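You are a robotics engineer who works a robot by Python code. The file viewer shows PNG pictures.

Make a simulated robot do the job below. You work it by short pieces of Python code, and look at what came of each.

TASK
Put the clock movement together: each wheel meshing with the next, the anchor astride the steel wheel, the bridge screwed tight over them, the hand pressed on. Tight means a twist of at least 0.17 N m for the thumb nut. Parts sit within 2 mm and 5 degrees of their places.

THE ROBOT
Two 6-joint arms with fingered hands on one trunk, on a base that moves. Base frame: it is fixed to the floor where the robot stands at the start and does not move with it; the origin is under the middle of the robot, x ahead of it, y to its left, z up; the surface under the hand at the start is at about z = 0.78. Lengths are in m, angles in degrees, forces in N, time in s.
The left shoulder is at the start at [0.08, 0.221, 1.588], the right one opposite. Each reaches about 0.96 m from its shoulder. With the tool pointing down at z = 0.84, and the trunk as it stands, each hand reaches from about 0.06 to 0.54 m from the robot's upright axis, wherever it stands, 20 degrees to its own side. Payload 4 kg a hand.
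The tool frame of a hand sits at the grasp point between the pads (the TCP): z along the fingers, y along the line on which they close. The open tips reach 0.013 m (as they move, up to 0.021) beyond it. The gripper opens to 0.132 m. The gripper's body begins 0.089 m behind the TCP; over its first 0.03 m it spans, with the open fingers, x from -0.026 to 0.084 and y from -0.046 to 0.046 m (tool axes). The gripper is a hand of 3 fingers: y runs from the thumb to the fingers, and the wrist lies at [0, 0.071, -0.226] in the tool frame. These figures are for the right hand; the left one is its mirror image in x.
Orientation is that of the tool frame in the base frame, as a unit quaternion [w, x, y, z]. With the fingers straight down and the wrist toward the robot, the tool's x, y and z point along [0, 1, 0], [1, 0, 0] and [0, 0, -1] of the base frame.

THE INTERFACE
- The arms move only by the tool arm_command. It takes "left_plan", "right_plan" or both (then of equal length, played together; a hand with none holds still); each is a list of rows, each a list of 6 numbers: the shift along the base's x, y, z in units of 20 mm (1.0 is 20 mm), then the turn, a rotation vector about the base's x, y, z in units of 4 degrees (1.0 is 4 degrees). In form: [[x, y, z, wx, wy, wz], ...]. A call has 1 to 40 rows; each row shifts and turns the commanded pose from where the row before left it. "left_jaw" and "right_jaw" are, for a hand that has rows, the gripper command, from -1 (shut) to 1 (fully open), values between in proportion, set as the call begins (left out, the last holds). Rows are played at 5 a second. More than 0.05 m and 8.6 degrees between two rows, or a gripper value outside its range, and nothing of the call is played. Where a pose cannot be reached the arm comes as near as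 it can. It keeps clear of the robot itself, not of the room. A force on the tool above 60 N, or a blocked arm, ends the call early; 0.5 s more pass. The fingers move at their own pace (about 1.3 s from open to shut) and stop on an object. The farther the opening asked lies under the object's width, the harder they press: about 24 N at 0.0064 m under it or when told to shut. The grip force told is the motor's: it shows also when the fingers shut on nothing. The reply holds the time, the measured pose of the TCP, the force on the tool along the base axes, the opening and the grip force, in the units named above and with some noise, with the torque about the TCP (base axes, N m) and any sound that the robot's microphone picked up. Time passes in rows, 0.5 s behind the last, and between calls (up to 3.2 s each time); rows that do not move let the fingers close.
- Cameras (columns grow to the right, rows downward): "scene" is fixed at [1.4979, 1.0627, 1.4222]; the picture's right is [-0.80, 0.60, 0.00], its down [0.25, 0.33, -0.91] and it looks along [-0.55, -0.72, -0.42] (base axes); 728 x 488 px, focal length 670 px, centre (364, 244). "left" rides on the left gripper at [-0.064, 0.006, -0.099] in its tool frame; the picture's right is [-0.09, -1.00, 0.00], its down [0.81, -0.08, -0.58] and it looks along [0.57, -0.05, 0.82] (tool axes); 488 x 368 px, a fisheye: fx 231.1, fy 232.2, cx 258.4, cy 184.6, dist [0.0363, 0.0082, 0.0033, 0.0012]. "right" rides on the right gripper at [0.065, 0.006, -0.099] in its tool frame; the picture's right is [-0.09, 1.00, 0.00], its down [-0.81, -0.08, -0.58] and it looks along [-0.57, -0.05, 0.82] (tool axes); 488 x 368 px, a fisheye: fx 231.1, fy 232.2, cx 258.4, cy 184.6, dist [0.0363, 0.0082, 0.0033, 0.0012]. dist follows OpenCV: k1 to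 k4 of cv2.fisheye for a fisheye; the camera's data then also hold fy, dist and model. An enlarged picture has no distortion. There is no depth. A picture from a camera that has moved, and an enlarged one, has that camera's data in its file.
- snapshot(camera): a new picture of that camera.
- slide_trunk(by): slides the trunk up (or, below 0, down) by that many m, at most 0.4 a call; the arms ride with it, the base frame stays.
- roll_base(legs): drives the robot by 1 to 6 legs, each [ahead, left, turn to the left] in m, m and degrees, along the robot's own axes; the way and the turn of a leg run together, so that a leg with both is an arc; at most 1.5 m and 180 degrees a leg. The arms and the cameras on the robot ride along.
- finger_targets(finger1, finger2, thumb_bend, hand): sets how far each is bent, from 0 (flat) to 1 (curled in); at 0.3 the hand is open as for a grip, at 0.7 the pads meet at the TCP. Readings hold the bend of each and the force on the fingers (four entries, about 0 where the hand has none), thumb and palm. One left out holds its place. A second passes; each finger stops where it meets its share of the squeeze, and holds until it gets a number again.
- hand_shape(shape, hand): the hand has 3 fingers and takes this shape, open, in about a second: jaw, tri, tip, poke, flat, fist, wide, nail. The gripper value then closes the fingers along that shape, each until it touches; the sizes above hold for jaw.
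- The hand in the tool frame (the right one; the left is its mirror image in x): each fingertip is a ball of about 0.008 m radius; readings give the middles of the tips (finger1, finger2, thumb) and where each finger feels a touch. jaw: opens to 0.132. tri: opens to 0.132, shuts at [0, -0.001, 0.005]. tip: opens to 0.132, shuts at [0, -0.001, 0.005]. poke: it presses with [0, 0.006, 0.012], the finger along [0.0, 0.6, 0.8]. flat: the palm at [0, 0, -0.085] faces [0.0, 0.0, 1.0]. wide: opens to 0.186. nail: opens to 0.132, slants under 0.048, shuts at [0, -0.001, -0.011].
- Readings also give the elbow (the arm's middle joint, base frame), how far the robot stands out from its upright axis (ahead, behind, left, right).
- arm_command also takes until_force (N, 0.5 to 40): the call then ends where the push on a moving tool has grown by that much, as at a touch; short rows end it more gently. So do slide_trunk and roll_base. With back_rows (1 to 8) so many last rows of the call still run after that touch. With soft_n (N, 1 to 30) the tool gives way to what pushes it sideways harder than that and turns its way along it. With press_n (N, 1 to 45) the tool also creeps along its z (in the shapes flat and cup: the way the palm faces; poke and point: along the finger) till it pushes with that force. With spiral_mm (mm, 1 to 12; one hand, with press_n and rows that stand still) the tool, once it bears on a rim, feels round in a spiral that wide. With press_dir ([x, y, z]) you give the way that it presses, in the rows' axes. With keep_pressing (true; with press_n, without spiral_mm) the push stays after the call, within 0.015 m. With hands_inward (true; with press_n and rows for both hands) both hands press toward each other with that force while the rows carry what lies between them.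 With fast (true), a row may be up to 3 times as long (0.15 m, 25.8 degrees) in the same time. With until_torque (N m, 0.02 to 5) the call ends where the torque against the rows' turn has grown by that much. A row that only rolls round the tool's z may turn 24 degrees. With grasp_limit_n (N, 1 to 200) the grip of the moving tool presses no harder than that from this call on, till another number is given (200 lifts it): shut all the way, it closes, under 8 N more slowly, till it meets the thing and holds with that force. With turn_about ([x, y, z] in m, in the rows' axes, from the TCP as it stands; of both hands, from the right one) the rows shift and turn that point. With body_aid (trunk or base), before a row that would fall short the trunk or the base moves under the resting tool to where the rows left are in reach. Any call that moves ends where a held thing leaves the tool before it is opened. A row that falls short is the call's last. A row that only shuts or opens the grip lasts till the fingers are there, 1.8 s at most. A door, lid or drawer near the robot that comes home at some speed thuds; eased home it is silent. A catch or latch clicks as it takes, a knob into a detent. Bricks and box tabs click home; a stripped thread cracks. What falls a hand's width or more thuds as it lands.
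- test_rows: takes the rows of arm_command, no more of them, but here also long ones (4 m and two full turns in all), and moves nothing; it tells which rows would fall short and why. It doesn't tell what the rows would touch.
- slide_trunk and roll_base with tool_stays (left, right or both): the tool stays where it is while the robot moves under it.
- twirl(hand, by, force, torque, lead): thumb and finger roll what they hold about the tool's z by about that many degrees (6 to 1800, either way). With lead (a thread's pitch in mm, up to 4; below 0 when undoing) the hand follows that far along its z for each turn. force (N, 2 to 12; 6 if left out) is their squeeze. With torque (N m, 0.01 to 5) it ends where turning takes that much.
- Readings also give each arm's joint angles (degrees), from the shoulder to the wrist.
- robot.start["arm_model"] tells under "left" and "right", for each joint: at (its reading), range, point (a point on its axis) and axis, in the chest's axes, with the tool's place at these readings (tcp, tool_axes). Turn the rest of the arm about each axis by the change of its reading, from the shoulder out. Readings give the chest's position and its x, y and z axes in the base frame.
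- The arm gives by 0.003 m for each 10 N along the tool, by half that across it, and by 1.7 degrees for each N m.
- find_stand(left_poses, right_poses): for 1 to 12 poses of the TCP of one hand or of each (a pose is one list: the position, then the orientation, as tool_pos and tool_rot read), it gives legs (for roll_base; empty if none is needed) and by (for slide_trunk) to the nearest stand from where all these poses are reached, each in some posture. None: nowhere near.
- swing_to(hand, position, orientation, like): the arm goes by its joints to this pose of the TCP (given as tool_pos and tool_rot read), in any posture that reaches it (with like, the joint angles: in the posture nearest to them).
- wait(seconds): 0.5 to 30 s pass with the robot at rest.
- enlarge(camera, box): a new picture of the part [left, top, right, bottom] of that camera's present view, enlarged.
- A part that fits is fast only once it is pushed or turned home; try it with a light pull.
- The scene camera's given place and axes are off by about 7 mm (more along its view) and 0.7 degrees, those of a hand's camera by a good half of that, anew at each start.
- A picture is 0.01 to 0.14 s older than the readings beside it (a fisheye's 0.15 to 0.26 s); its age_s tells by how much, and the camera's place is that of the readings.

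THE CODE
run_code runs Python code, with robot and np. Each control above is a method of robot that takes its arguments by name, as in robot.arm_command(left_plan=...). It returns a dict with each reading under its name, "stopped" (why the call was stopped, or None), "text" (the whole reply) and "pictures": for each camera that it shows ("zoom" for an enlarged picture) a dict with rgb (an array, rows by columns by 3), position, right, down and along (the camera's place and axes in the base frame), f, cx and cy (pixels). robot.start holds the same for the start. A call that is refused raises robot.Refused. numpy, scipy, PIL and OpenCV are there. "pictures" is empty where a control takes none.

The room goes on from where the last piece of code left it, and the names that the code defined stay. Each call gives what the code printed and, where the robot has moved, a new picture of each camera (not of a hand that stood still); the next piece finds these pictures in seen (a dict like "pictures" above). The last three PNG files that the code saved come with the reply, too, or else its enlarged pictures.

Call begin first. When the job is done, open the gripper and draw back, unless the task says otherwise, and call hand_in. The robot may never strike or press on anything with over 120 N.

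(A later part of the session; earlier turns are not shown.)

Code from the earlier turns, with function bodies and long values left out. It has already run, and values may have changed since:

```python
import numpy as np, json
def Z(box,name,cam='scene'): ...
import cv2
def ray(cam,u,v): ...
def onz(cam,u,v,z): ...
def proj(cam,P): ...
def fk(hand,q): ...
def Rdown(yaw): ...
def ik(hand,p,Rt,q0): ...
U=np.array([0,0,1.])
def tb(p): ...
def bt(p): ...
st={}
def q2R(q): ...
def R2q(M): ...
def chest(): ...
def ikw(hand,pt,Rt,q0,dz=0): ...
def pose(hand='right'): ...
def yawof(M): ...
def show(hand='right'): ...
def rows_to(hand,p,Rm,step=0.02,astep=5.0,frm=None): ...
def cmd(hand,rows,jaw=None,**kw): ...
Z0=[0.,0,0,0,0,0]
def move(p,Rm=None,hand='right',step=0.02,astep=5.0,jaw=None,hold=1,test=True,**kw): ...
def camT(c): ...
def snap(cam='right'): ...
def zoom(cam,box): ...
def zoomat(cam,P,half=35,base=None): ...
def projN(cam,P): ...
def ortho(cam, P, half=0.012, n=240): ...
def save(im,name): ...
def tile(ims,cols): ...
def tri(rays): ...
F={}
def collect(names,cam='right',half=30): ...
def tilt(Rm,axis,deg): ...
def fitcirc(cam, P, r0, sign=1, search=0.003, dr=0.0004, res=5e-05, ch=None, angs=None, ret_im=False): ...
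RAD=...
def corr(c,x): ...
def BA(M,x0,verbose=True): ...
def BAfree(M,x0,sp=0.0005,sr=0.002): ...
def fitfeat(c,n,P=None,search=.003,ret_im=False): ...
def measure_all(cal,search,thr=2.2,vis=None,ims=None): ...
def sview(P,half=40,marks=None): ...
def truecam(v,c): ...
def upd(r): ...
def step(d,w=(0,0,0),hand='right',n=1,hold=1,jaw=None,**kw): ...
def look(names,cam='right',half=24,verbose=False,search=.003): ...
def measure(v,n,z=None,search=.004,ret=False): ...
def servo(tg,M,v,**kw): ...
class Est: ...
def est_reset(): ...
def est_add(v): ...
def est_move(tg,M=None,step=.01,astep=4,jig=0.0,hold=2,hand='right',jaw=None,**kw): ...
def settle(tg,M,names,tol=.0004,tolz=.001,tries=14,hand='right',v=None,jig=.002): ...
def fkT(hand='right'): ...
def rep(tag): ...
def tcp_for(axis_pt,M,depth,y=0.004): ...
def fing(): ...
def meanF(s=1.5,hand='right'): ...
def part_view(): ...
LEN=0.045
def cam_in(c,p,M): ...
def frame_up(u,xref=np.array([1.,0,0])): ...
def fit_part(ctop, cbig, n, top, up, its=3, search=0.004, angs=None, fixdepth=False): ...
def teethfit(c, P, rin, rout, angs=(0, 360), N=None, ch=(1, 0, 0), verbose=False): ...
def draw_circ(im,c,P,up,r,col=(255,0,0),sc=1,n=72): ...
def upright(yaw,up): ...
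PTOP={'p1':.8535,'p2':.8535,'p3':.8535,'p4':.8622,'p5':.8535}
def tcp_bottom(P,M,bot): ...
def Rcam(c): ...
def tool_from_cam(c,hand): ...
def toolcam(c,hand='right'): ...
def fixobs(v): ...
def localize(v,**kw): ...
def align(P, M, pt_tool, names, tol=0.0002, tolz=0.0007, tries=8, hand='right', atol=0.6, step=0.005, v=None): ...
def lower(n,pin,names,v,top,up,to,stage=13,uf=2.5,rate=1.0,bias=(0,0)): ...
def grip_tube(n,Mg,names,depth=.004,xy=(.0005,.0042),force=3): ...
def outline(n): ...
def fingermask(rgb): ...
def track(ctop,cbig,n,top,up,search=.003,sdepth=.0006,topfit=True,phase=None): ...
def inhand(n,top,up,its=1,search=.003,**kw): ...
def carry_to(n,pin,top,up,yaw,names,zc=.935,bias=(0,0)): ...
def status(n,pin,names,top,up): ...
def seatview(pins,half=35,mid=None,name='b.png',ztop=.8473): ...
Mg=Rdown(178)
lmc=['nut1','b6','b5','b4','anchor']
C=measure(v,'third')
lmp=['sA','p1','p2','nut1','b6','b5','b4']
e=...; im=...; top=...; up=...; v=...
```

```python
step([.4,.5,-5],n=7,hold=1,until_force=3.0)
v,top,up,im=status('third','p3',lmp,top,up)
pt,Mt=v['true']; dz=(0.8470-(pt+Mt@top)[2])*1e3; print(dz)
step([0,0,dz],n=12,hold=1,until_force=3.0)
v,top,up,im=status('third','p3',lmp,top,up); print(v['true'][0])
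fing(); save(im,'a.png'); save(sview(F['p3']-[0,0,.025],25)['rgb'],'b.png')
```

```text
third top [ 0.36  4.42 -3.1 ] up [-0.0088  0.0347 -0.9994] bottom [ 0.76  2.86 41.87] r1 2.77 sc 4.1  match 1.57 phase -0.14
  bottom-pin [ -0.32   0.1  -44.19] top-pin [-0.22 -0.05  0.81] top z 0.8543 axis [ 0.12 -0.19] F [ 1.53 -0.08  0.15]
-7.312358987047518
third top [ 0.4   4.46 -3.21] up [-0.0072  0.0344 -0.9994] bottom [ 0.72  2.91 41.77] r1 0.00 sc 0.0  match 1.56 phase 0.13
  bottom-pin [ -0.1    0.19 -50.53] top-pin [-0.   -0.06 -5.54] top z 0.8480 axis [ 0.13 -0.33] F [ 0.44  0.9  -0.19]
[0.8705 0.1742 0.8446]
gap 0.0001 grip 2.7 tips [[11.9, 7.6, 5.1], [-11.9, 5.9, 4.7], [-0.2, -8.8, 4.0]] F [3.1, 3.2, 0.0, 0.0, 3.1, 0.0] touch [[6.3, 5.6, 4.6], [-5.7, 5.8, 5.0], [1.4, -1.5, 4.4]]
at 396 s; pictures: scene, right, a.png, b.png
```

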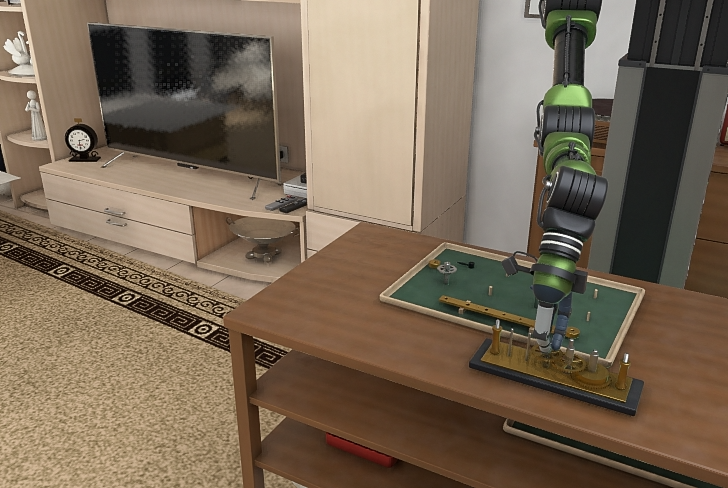

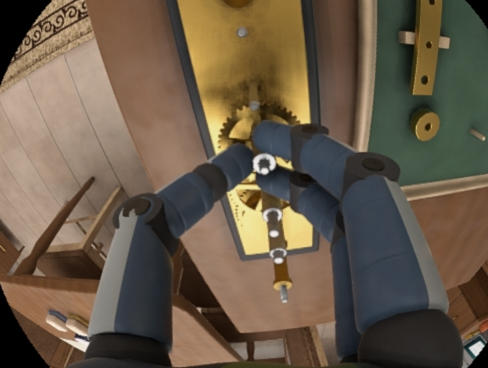

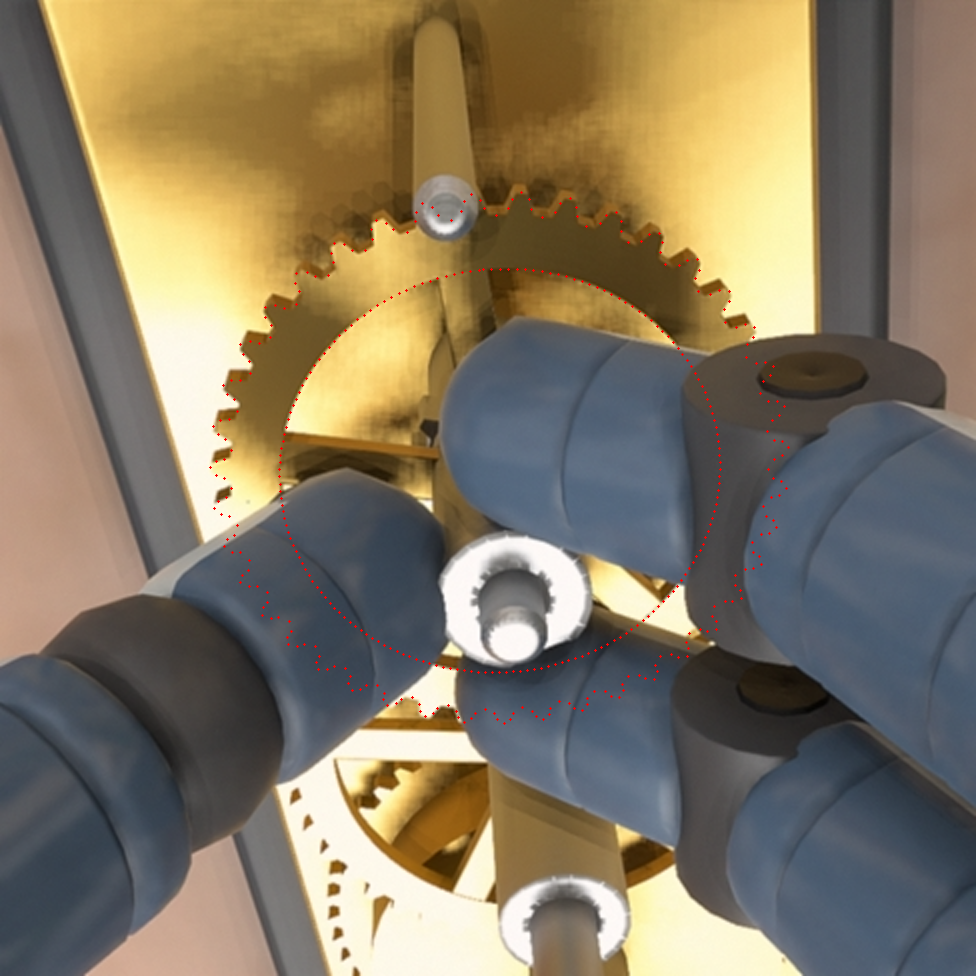

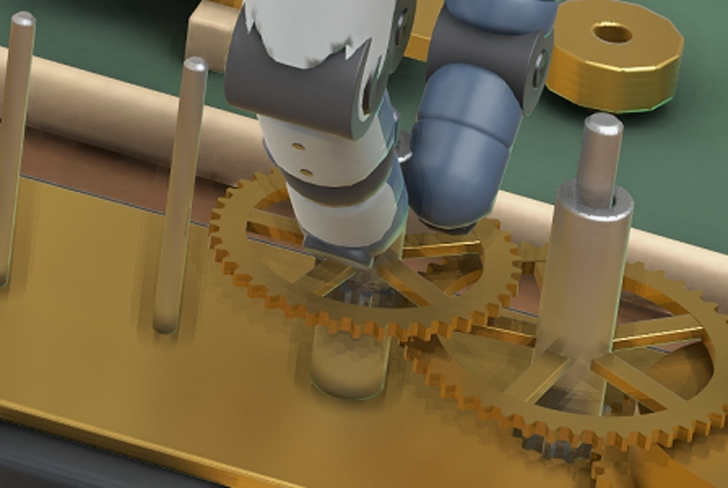

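```python
step([0,0,-1],n=2,hold=1,until_force=3.0); print(meanF())
r=cmd('right',[Z0]*6,jaw=-0.6); fing(); show()
step([0,0,55],n=11,hold=2); show()
seatview(['p3','p4','p5'])
v=collect(lmp+['sB'],half=24); localize(v)
zz=truecam(v,zoom('right',[190,50,330,190]))
t,u,im=track(zz,zz,'third',np.r_[F['p3'][:2],.8473],U,search=.0007,topfit=False,sdepth=.002); save(im,'a.png')
```

```text
[-0.1777 -0.249   1.49  ]
gap 0.0264 grip 0.0 tips [[11.8, 21.9, 5.3], [-11.2, 21.0, 5.1], [-0.8, -22.3, 4.3]] F [0.0, 0.0, 0.1, 0.0, 0.0, 0.0] touch [[6.3, 6.0, 4.8], [-4.9, 5.8, 4.7], [0.8, -1.6, 3.8]]
right t 400.6 pos [0.8721 0.1743 0.8437] yaw 177.16 z [-0.0361  0.013  -0.9993] F [-0.6  0.9 -0.4] M [0.02 0.01 0.01] gap 0.0264 grip 0.0 stop None
right t 403.3 pos [0.8714 0.1737 0.8978] yaw 177.16 z [-0.0361  0.013  -0.9993] F [ 1.4 -0.6  0.9] M [-0.04 -0.01 -0.03] gap 0.0264 grip 0.1 stop None
loc [-0.4   0.97 -0.1 ] [ 0.1   0.04 -0.03] {'p1': 0.03, 'p2': 0.05, 'nut1': 0.03, 'b6': 0.07, 'b5': 0.05, 'b4': 0.02, 'sB': 0.02}
third top [866.2  174.08 847.11] up [-0.0002  0.0001  1.    ] bottom [866.21 174.08 802.11] r1 0.00 sc 0.0  match 3.13 phase 1.01
at 403 s; pictures: scene, right, b.png, a.png
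```

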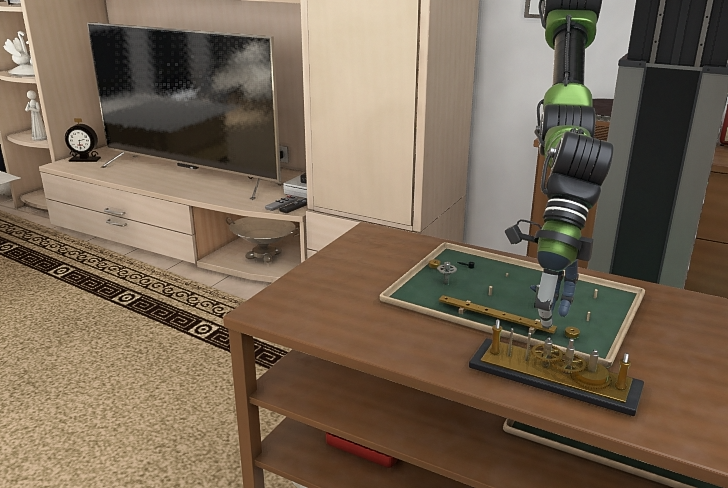

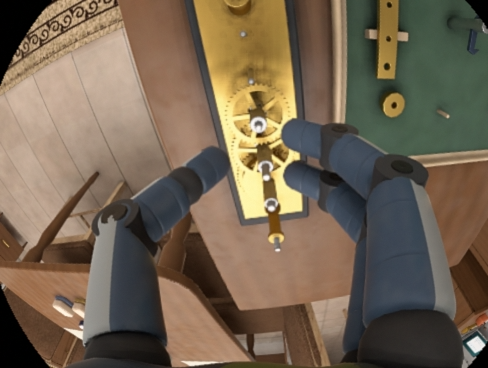

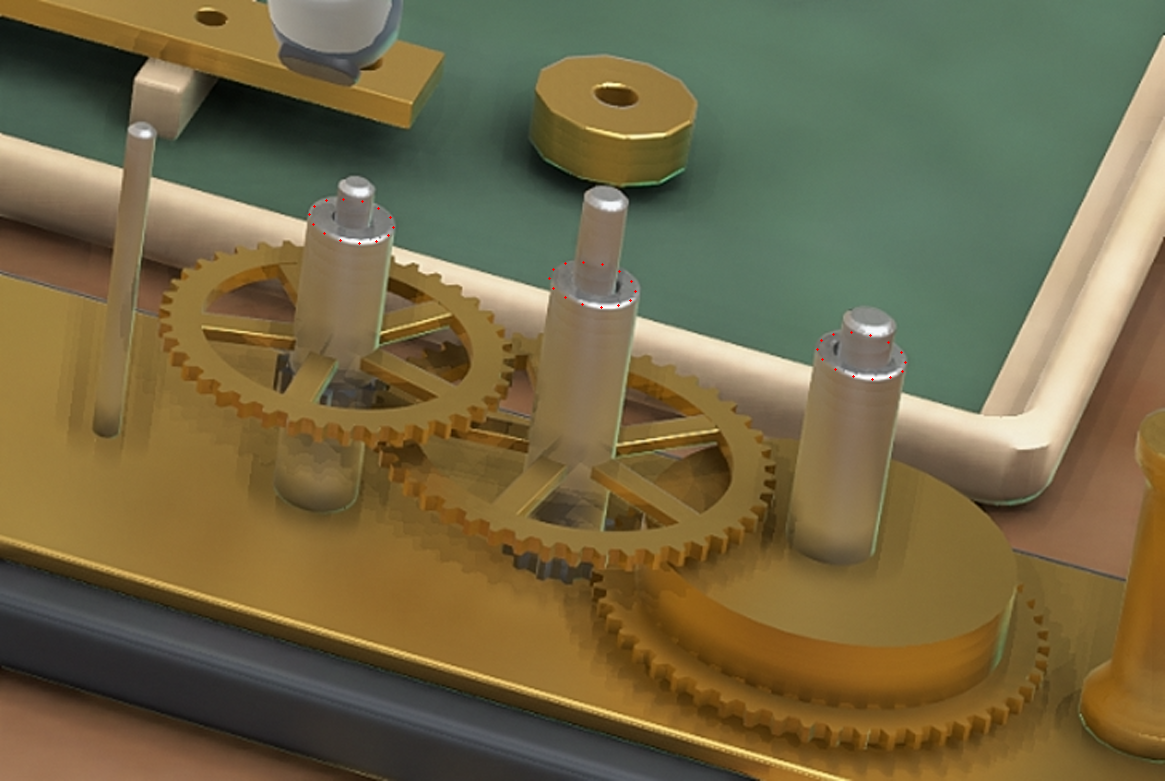

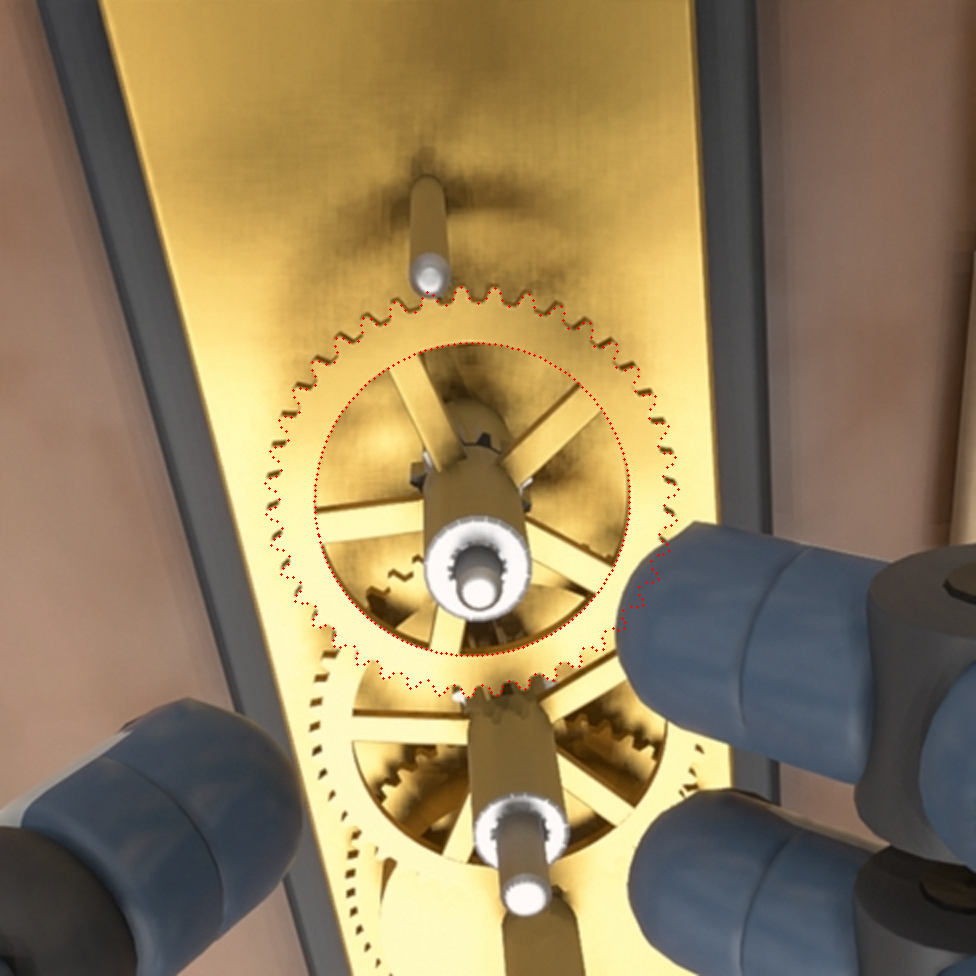

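```python
Mg=Rdown(157)
move([.78,.10,.92],Rdown(168),jaw=-0.5,grasp_limit_n=200)
move(tcp_for(F['steel'],Mg,0)+[0,0,.07],Mg); move(tcp_for(F['steel'],Mg,0)+[0,0,.03],Mg,step=.008,hold=2)
lmc=['nut2','b0','b1','b2','b3','anchor']
v=collect(lmc+['steel'],half=24); localize(v,names=lmc)
C=measure(v,'steel'); assert np.linalg.norm(C-F['steel'])<.001
v=grip_tube('steel',Mg,['steel','nut2','b0','b1','anchor'],depth=-.0014,xy=(.0005,.0043))
print(meanF())
top,up,im=inhand('steel',(.0006,.0045,.0014),(0,0,-1),search=.002)
save(im,'a.png'); save(sview(F['steel']+[0,0,-.01],25)['rgb'],'b.png')
```

```text
loc [ 1.28  1.45 -0.5 ] [-0.12 -0.15  0.02] {'nut2': 0.02, 'b1': 0.02, 'b2': 0.04, 'b3': 0.01, 'anchor': 0.05}
steel [ 0.6558 -0.0847  0.8344] r 2.28 med 0.013 sc 4.2
 align 0 err [-1.79  1.85  7.85] ang [-0.12  0.29  0.16] n 5
 align 1 err [0.44 0.23 0.07] ang [-0.1   0.26  0.15] n 5
 align 0 err [ 0.44  0.23 22.07] ang [-0.1   0.26  0.15] n 5
 align 1 err [ 0.1   0.07 -0.26] ang [-0.1   0.24  0.15] n 5
gap 0.0127 grip 0.0 tips [[11.7, 15.5, 4.8], [-11.7, 14.5, 6.3], [0.0, -16.1, 3.6]] F [0.0, 0.1, 0.0, 0.0, 0.1, 0.1] touch [[6.3, 6.0, 4.8], [-4.9, 5.8, 4.7], [0.8, -1.6, 3.8]]
gap 0.0 grip 2.9 tips [[11.7, 9.1, 4.7], [-12.0, 5.5, 4.7], [-0.3, -9.4, 4.1]] F [2.1, 2.5, 0.0, 0.0, 3.2, 0.1] touch [[4.9, 6.5, 5.4], [-5.9, 4.2, 5.4], [1.2, -0.8, 5.1]]
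[ 0.1227 -0.0442  0.12  ]
steel top [0.76 5.07 0.31] up [-0.0004  0.0317 -0.9995] bottom [ 0.78  3.64 45.29] r1 2.31 sc 3.9  match 1.48 phase 9.25
at 419 s; pictures: scene, right, a.png, b.png
```

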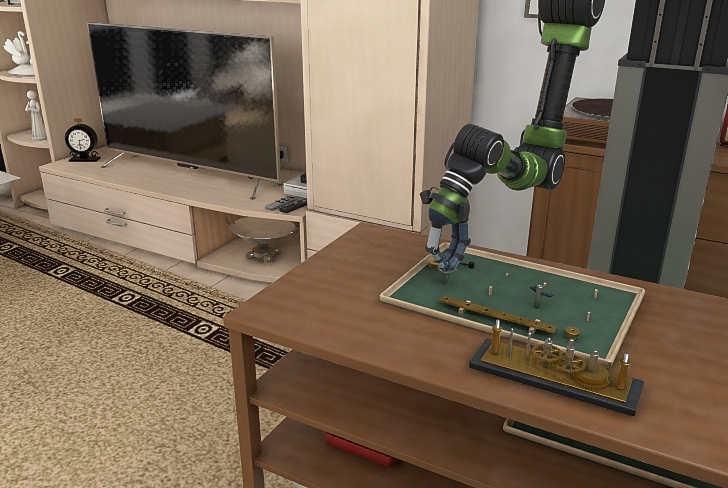

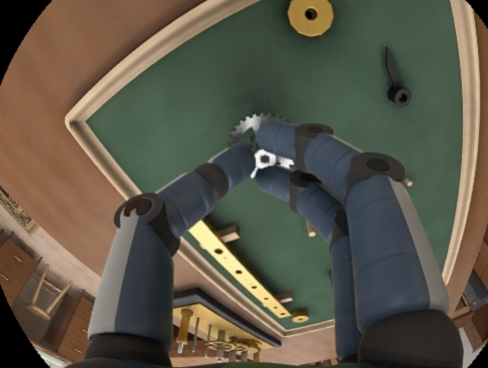

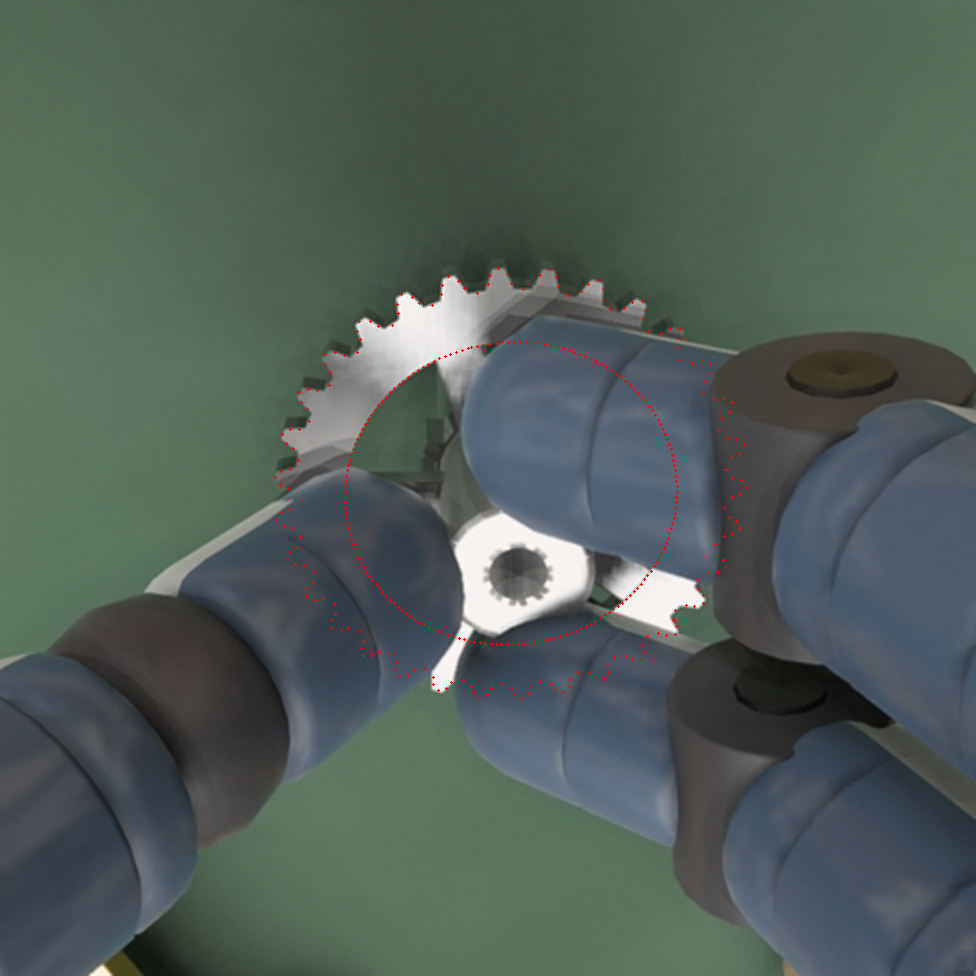

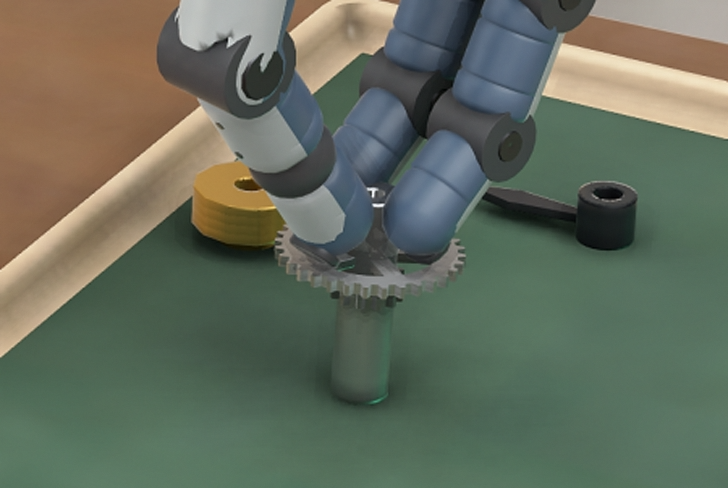

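```python
step([0,0,12],n=10,hold=1,until_force=3); print(meanF()); fing()
step([0,0,23],n=8,hold=1,until_force=3); print(meanF()); fing()
top,up,im=inhand('steel',top,up,its=2,search=.0015)
assert abs(up[0])<.12 and abs(up[1])<.15
lmp=['sA','p1','nut1','b6','b5','b4','b3','anchor']
v,top,up,im,e=carry_to('steel','p2',top,up,175,lmp)
def scene_check(v,top,up,pin,half=22):
    pt,Mt=v['true']; z=sview(np.r_[F[pin][:2],PTOP[pin]+.008],half); im=cv2.resize(z['rgb'],None,fx=1.5,fy=1.5,interpolation=cv2.INTER_CUBIC)
    draw_circ(im,z,pt+Mt@(top-(LEN-.0005)*up),Mt@up,.0059,sc=1.5,n=18)
    draw_circ(im,z,np.r_[F[pin][:2],PTOP[pin]-.008],U,RAD[pin],sc=1.5,n=10,col=(0,255,255))
    return im
save(im,'a.png'); save(scene_check(v,top,up,'p2'),'b.png')
```

```text
[ 0.0506 -0.0337 -0.31  ]
gap 0.0 grip 2.9 tips [[11.7, 9.1, 4.7], [-12.0, 5.5, 4.7], [-0.3, -9.4, 4.1]] F [1.9, 2.4, 0.0, 0.0, 3.1, 0.0] touch [[6.1, 6.3, 5.5], [-5.0, 3.5, 5.4], [1.1, -1.4, 5.5]]
[ 0.0346  0.0283 -0.24  ]
gap 0.0 grip 3.0 tips [[11.7, 9.1, 4.7], [-12.0, 5.5, 4.7], [-0.3, -9.4, 4.1]] F [2.0, 2.3, 0.1, 0.0, 3.2, 0.1] touch [[6.1, 5.9, 5.1], [-4.5, 4.3, 4.2], [1.3, -0.9, 4.9]]
steel top [0.87 5.09 0.15] up [ 0.0026  0.0325 -0.9995] bottom [ 0.76  3.62 45.13] r1 2.28 sc 4.7  match 1.13 phase 8.90
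steel top [0.89 5.08 0.12] up [ 0.0027  0.0319 -0.9995] bottom [ 0.77  3.64 45.09] r1 2.27 sc 4.4  match 1.13 phase 8.91
steel top [0.89 5.15 0.2 ] up [-0.0041  0.0357 -0.9994] bottom [ 1.08  3.54 45.17] r1 2.27 sc 4.5  match 1.16 phase 8.45
 align 0 err [-0.39  0.36 10.45] ang [-0.45 -0.14 -0.27] n 8
 align 1 err [ 0.05 -0.53 -0.73] ang [-0.48 -0.16 -0.26] n 8
 align 2 err [ 0.45 -0.42 -1.26] ang [-0.47 -0.21 -0.26] n 8
 align 3 err [ 0.04  0.71 -0.01] ang [-0.45 -0.27 -0.26] n 8
 align 4 err [-0.23  0.83  0.05] ang [-0.46 -0.22 -0.26] n 8
 align 5 err [-0.19  0.    0.11] ang [-0.46 -0.24 -0.26] n 8
steel top [0.86 5.16 0.25] up [-0.0092  0.03   -0.9995] bottom [ 1.27  3.81 45.23] r1 2.28 sc 4.3  match 0.97 phase 8.69
bottom-pin [-0.4812 -0.1691  3.0528] axis [0.1131 0.7186]
at 441 s; pictures: scene, right, a.png, b.png
```

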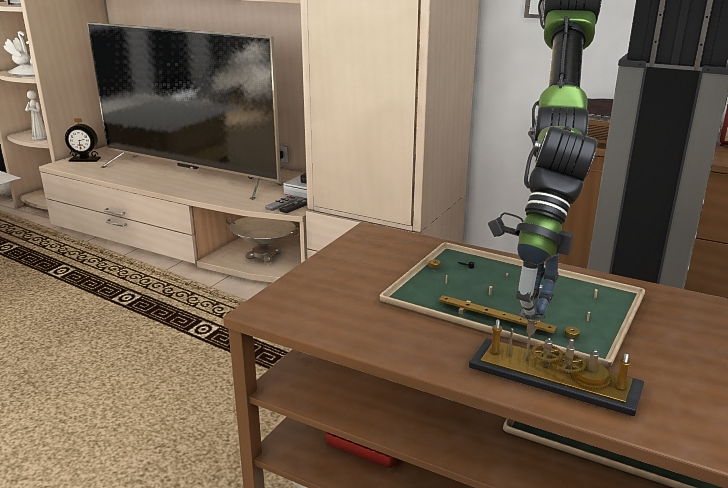

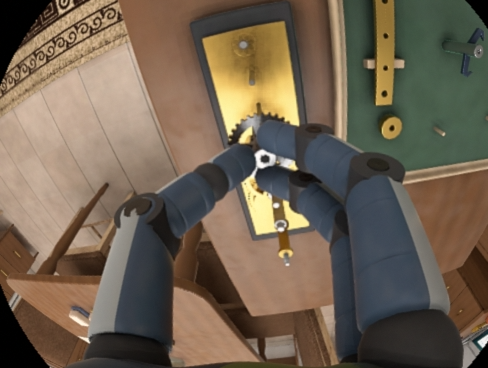

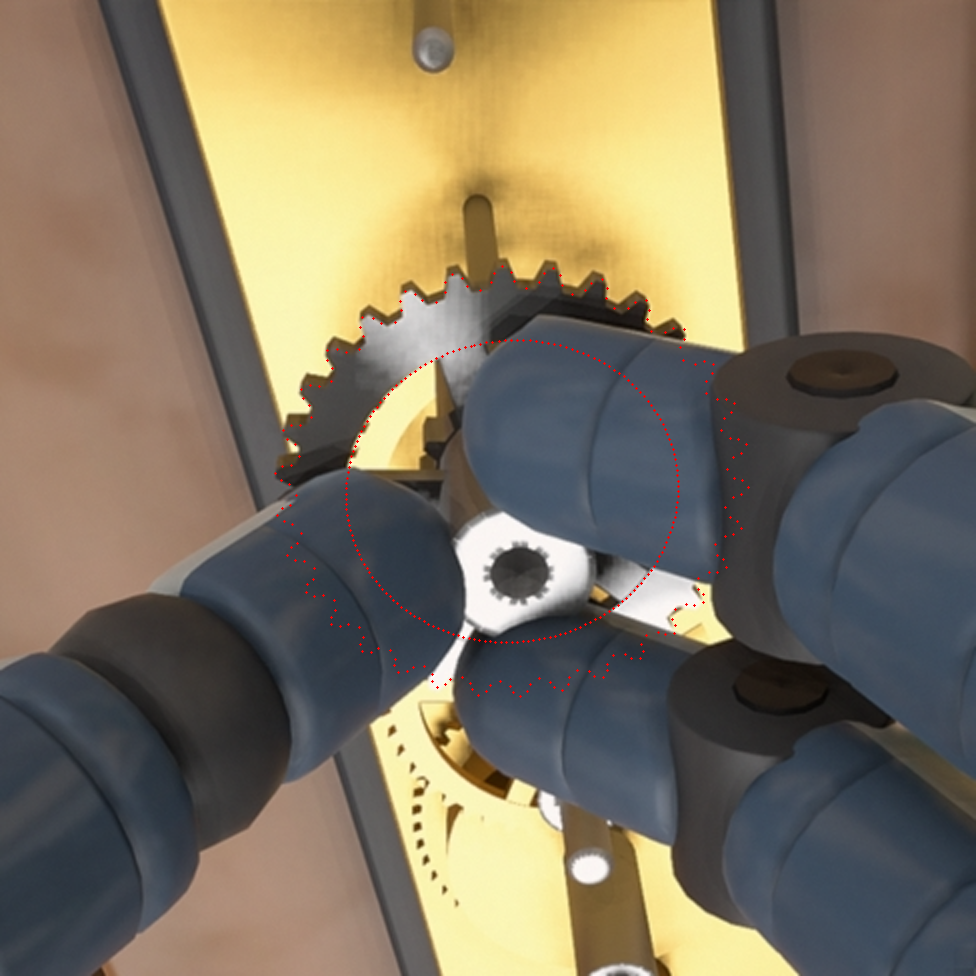

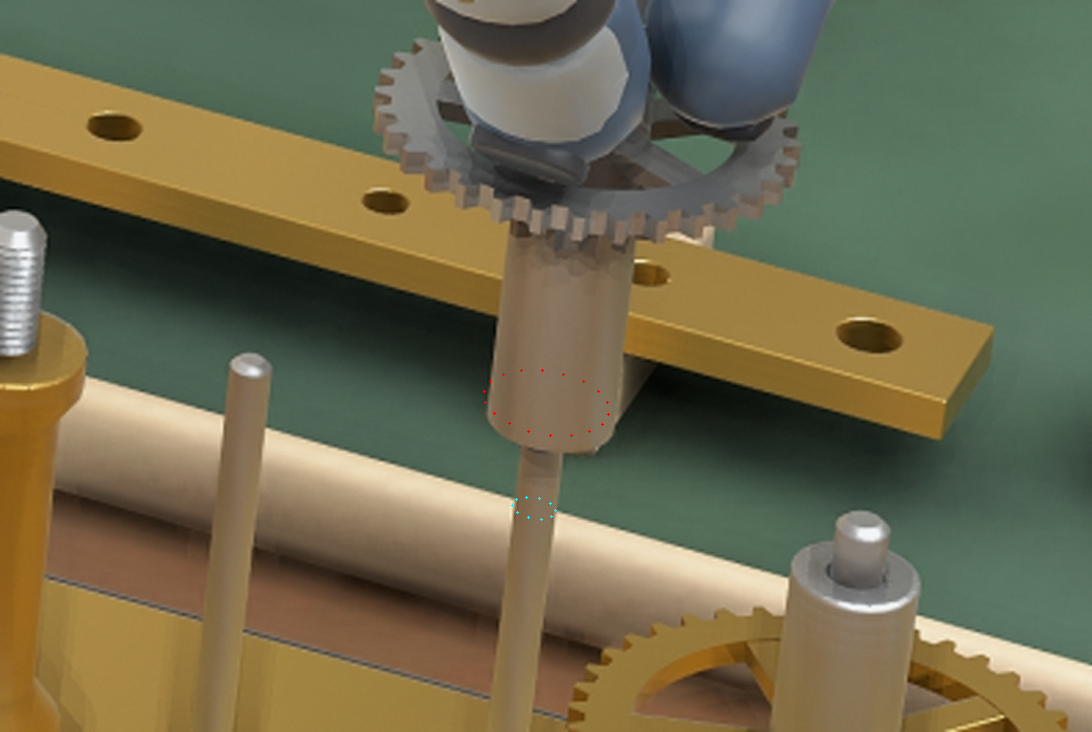

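```python
top=top+np.array([-.0005,0,.0009])
def inhand(n,top,up,its=1,search=.003,**kw):
    ct=toolcam(zoom('right',[235,135,295,195])); cb=toolcam(zoom('right',[190,80,330,220]))
    if n=='steel': kw.setdefault('sdepth',.00008)
    for i in range(its): top,up,im=track(ct,cb,n,top,up,search=search if i==0 else .0007,**kw)
    return top,up,im
top,up,im=inhand('steel',top,up,search=.0007)
v=align(np.r_[F['p2'][:2],PTOP['p2']+.002],v['true'][1],top-LEN*up,lmp,tol=.00035,tolz=.001,atol=1)
step([0,0,-6],n=12,hold=1,until_force=2.5)
v,top,up,im=status('steel','p2',lmp,top,up); fing()
save(im,'a.png'); save(scene_check(v,top,up,'p2'),'b.png')
```

```text
steel top [0.37 5.14 1.13] up [-0.0267  0.0118 -0.9996] bottom [ 1.57  4.61 46.11] r1 2.30 sc 4.1  match 0.84 phase 9.45
 align 0 err [-1.33 -0.39  0.2 ] ang [0. 0. 0.] n 8
 align 1 err [ 0.05 -0.54 -0.24] ang [-0.04  0.08 -0.01] n 8
 align 2 err [ 0.64 -0.2   0.78] ang [-0.02  0.02 -0.01] n 8
 align 3 err [-0.16  0.67  0.98] ang [-0.   -0.02  0.  ] n 8
 align 4 err [-0.34 -0.    0.79] ang [0.01 0.03 0.01] n 8
STOPPED stopped in row 10 (right hand): the force on the tool changed by as much as was asked; the commanded pose now lies on the row's line, as far along as the tool got
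steel top [0.02 5.12 1.15] up [-0.06    0.0709 -0.9957] bottom [ 2.72  1.92 45.95] r1 2.33 sc 4.1  match 0.98 phase 7.24
  bottom-pin [ 2.15 -1.6  -0.41] top-pin [ 0.65  1.42 44.47] top z 0.8980 axis [-1.92  3.85] F [ 0.14 -0.14  0.71]
gap 0.0 grip 3.3 tips [[11.7, 9.1, 4.7], [-12.0, 5.5, 4.7], [-0.7, -8.0, 3.7]] F [2.3, 2.2, 0.0, 0.1, 3.5, 0.0] touch [[6.5, 6.5, 4.5], [-5.3, 4.4, 5.4], [0.3, -1.1, 5.0]]
at 447 s; pictures: scene, a.png, b.png
```

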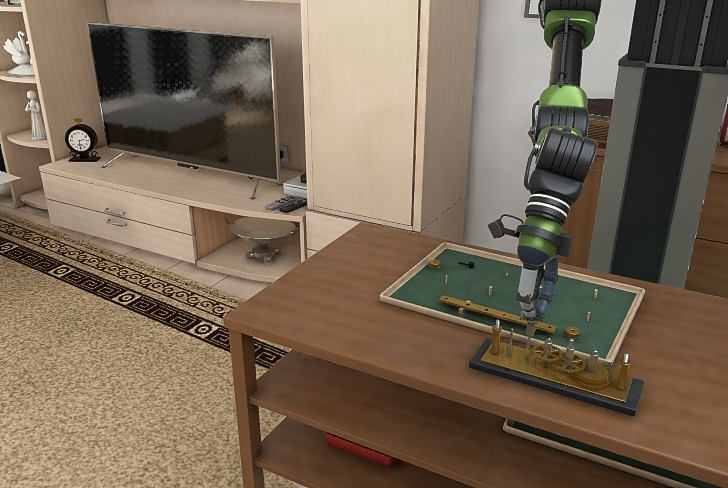

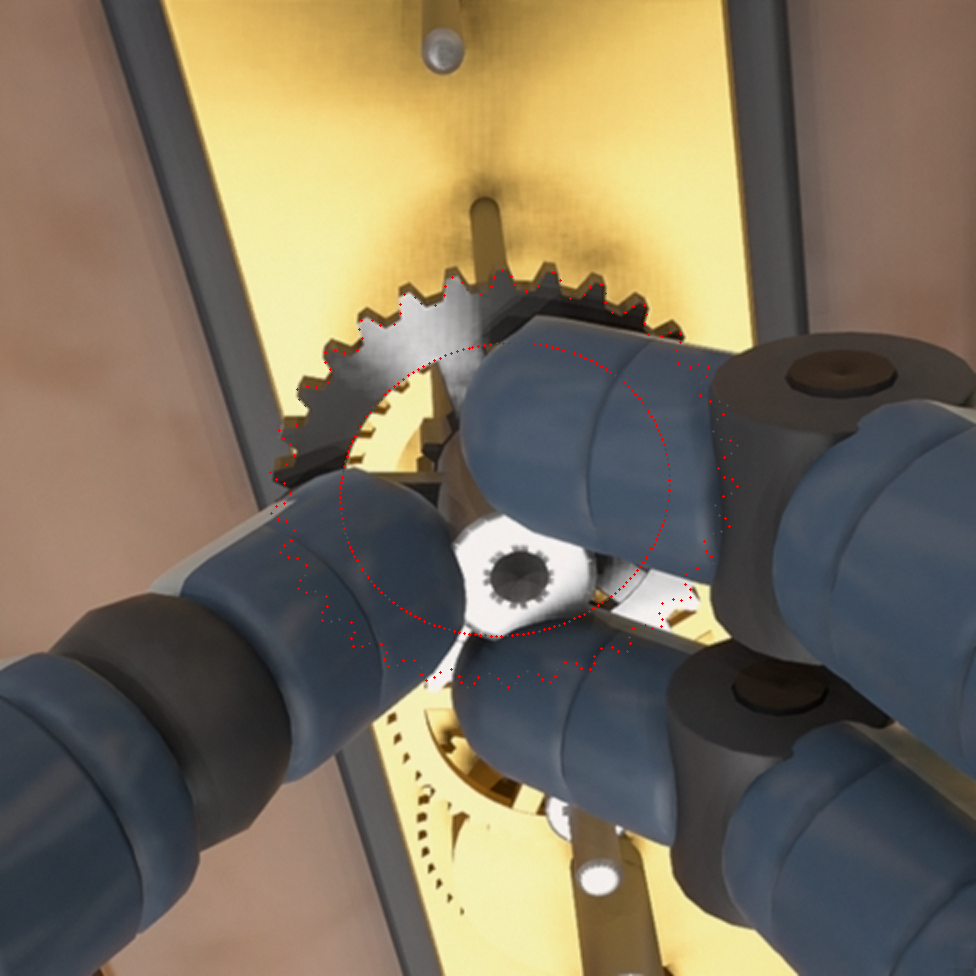

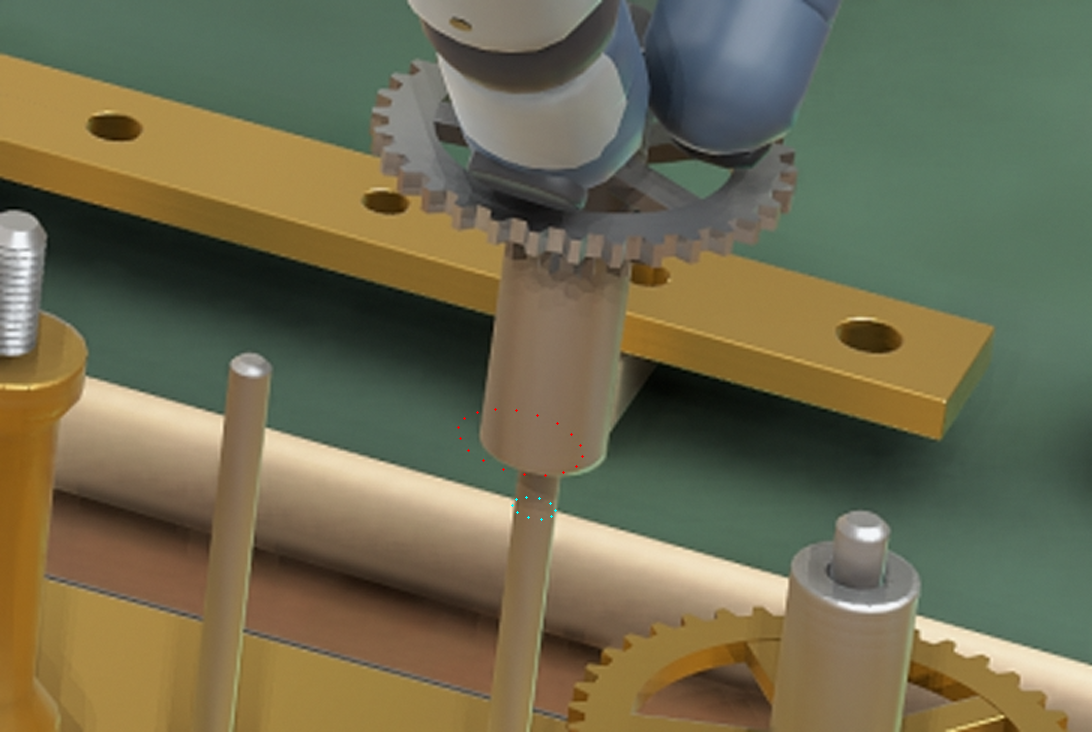

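```python
step([0,0,3],n=4,hold=2)
def inhand(n,top,up,its=1,search=.003,**kw):
    ct=toolcam(zoom('right',[235,135,295,195])); cb=toolcam(zoom('right',[190,80,330,220]))
    for i in range(its): top,up,im=track(ct,cb,n,top,up,search=search if i==0 else .0007,**kw)
    return top,up,im
top,up,im=inhand('steel',(.00088,.0051,.0002),(0,.033,-1),its=2,search=.001)
v=look(lmp,verbose=True); pt,Mt=v['true']; print((pt+Mt@(top-.0458*up)-np.r_[F['p2'][:2],PTOP['p2']])*1e3)
save(im,'a.png'); save(scene_check(v,top,up,'p2'),'b.png')
```

```text
steel top [0.92 5.16 0.  ] up [-0.0006  0.0427 -0.9991] bottom [ 0.95  3.24 44.96] r1 2.28 sc 4.7  match 0.93 phase 7.50
steel top [ 0.97  5.16 -0.08] up [ 0.0042  0.0456 -0.9989] bottom [ 0.78  3.11 44.87] r1 2.27 sc 4.3  match 0.93 phase 7.35
loc [-0.7   0.22 -0.12] [ 0.02 -0.05  0.03] {'sA': 0.02, 'p1': 0.0, 'nut1': 0.03, 'b6': 0.01, 'b5': 0.04, 'b4': 0.05, 'b3': 0.08, 'anchor': 0.06}
[ 1.5186 -0.0814  2.6901]
at 448 s; pictures: scene, a.png, b.png
```

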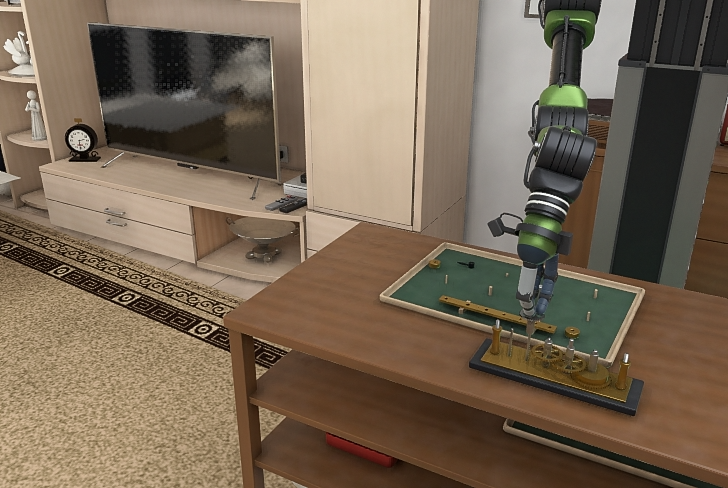

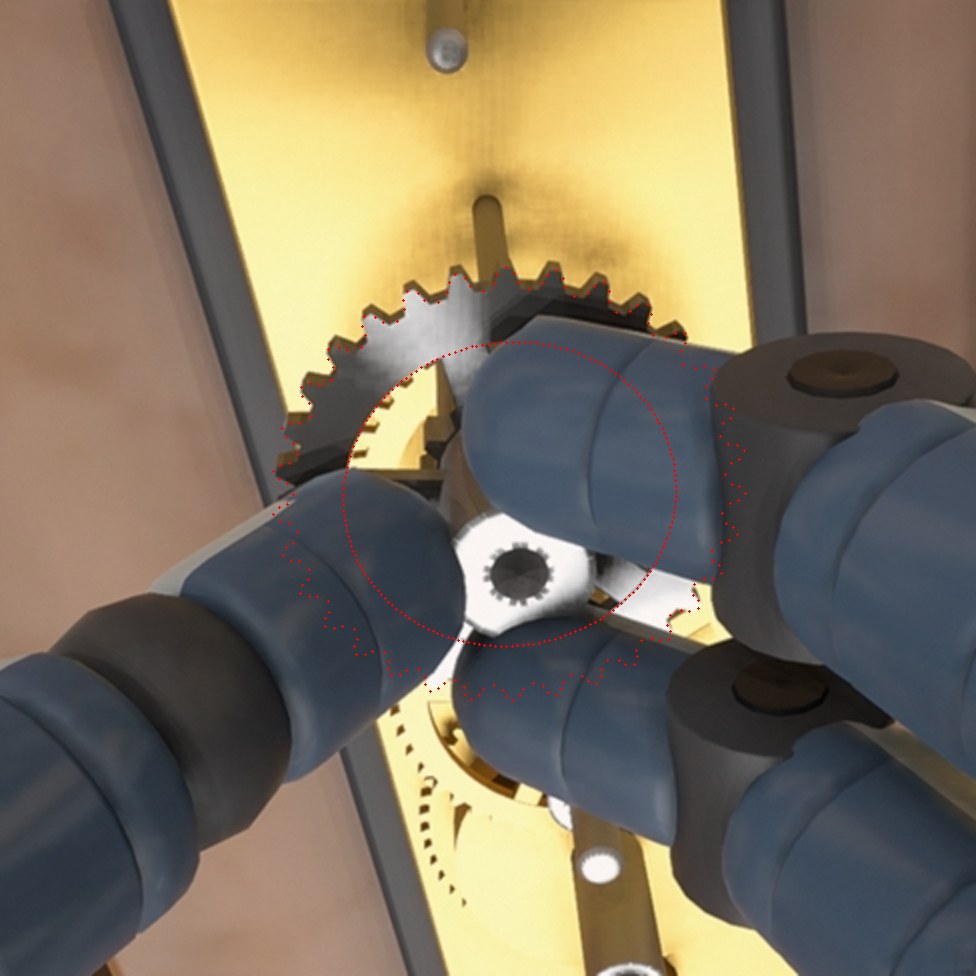

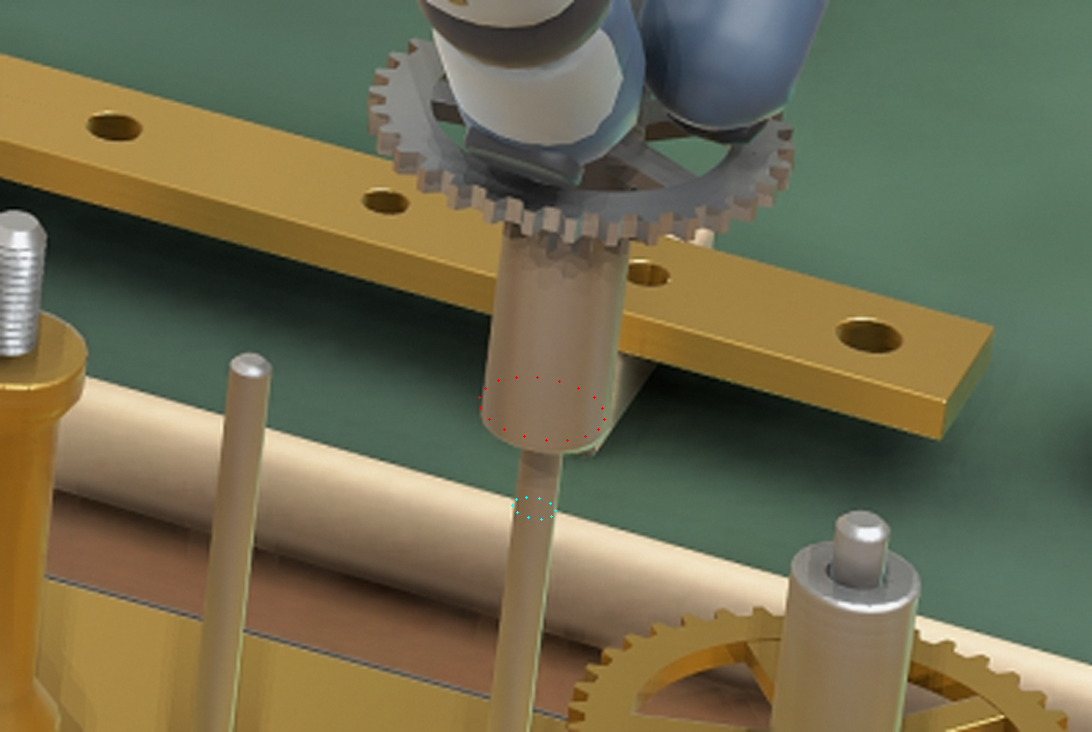

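```python
LEN=.0458
bot=np.array([.0007,.0034,.0457])
v=align(np.r_[F['p2'][:2],PTOP['p2']+.002],v['true'][1],bot,lmp,tol=.00035,tolz=.001,atol=1,v=v)
r=step([0,0,-6],n=12,hold=1,until_force=2.5)
v,top,up,im=status('steel','p2',lmp,top,up); fing(); pt,Mt=v['true']; print((pt+Mt@bot-np.r_[F['p2'][:2],PTOP['p2']])*1e3)
save(scene_check(v,top,up,'p2'),'b.png')
```

```text
align 0 err [1.2  0.03 0.67] ang [-0. -0. -0.] n 8
 align 1 err [ 0.33 -0.26  1.06] ang [ 0.03 -0.09  0.  ] n 8
 align 2 err [ 0.14 -0.15 -0.21] ang [ 0.01 -0.02 -0.  ] n 8
steel top [ 0.95  5.18 -0.04] up [-0.0021  0.0466 -0.9989] bottom [ 1.05  3.04 45.71] r1 2.26 sc 4.8  match 0.98 phase 7.30
  bottom-pin [-0.19 -0.3  -3.4 ] top-pin [-0.9   0.04 42.4 ] top z 0.8959 axis [-0.88  0.42] F [ 0.11 -0.04 -0.25]
gap 0.0 grip 2.8 tips [[11.7, 9.1, 4.7], [-12.0, 5.5, 4.7], [-0.7, -8.0, 3.7]] F [2.3, 2.2, 0.1, 0.0, 3.0, 0.0] touch [[6.7, 6.2, 5.1], [-5.6, 3.6, 4.9], [1.4, -1.2, 5.2]]
[-0.5185  0.0808 -3.3789]
at 454 s; pictures: scene, right, b.png
```

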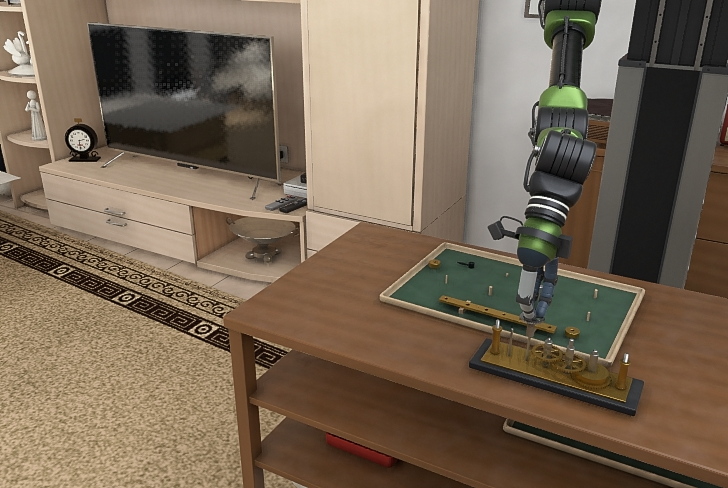

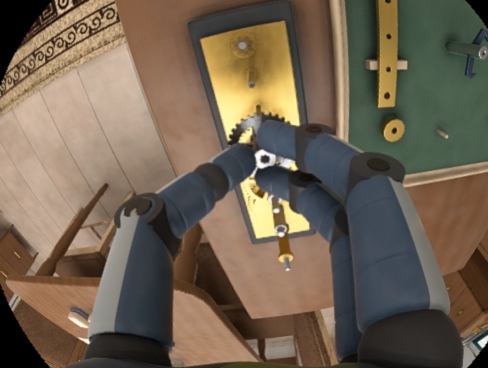

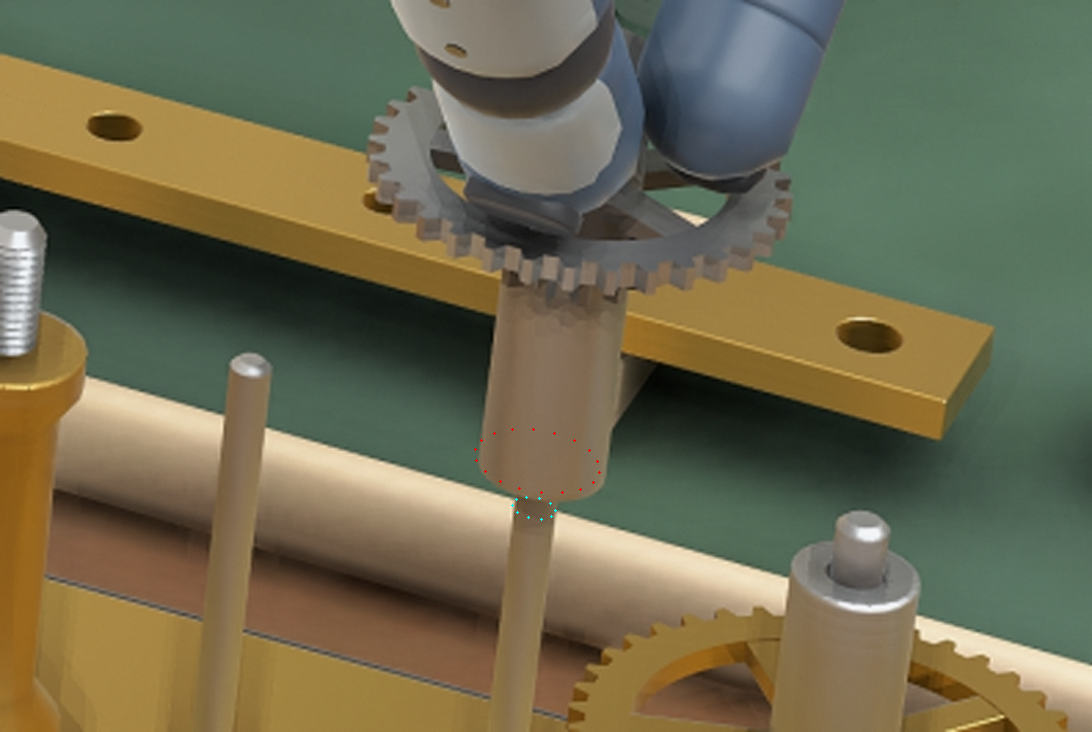

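```python
def lower2(pin,names,v,top,zs,uf=3.0,rate=.8):
    for zt in zs:
        for rep_ in range(2):
            pt,Mt=v['true']; Q=pt+Mt@top; et=(Q-F[pin])*1e3; dz=(zt-Q[2])*1e3
            if dz>-.7: break
            cx=-et[:2]*.6 if np.hypot(*et[:2])>.3 else np.zeros(2)
            r=step([cx[0],cx[1],dz],n=int(np.ceil(-dz/rate)),hold=1,until_force=uf)
            v=look(names); pt,Mt=v['true']; Q=pt+Mt@top; Fm=meanF(1.0)
            print('top-pin',((Q-F[pin])*1e3)[:2].round(2),'top z %.4f'%Q[2],'F',Fm.round(2),st['right_finger forces'])
            if Fm[2]>1.0 and Q[2]>.8485: return v
            if not r['stopped']: break
    return v
top=np.array([.00092,.00515,0.0])
v=lower2('p2',lmp,v,top,[.886,.876,.868,.860,.853,.8472])
save(zoom('right',[190,80,330,220])['rgb'],'a.png'); save(sview(F['p2']-[0,0,.02],25)['rgb'],'b.png')
```

```text
top-pin [-1.17 -0.02] top z 0.8863 F [ 0.12  0.03 -0.2 ] [2.3, 2.2, 0.0, 0.1, 3.0, 0.1]
top-pin [-0.99  0.19] top z 0.8756 F [ 0.14 -0.47  0.05] [2.5, 1.9, 0.0, 0.0, 3.1, 0.0]
top-pin [-0.58  0.11] top z 0.8677 F [ 0.71 -0.41  0.33] [2.3, 1.7, 0.1, 0.0, 3.5, 0.1]
top-pin [-0.13  0.01] top z 0.8594 F [ 0.96  0.07 -0.27] [2.3, 1.9, 0.0, 0.0, 3.3, 0.2]
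top-pin [-0.24 -0.38] top z 0.8528 F [ 0.24  0.01 -0.52] [2.6, 1.9, 0.1, 0.1, 2.8, 0.0]
top-pin [-0.32 -0.52] top z 0.8478 F [1.5  0.52 0.83] [2.0, 2.1, 0.0, 0.1, 3.7, 0.0]
at 474 s; pictures: scene, right, a.png, b.png
```

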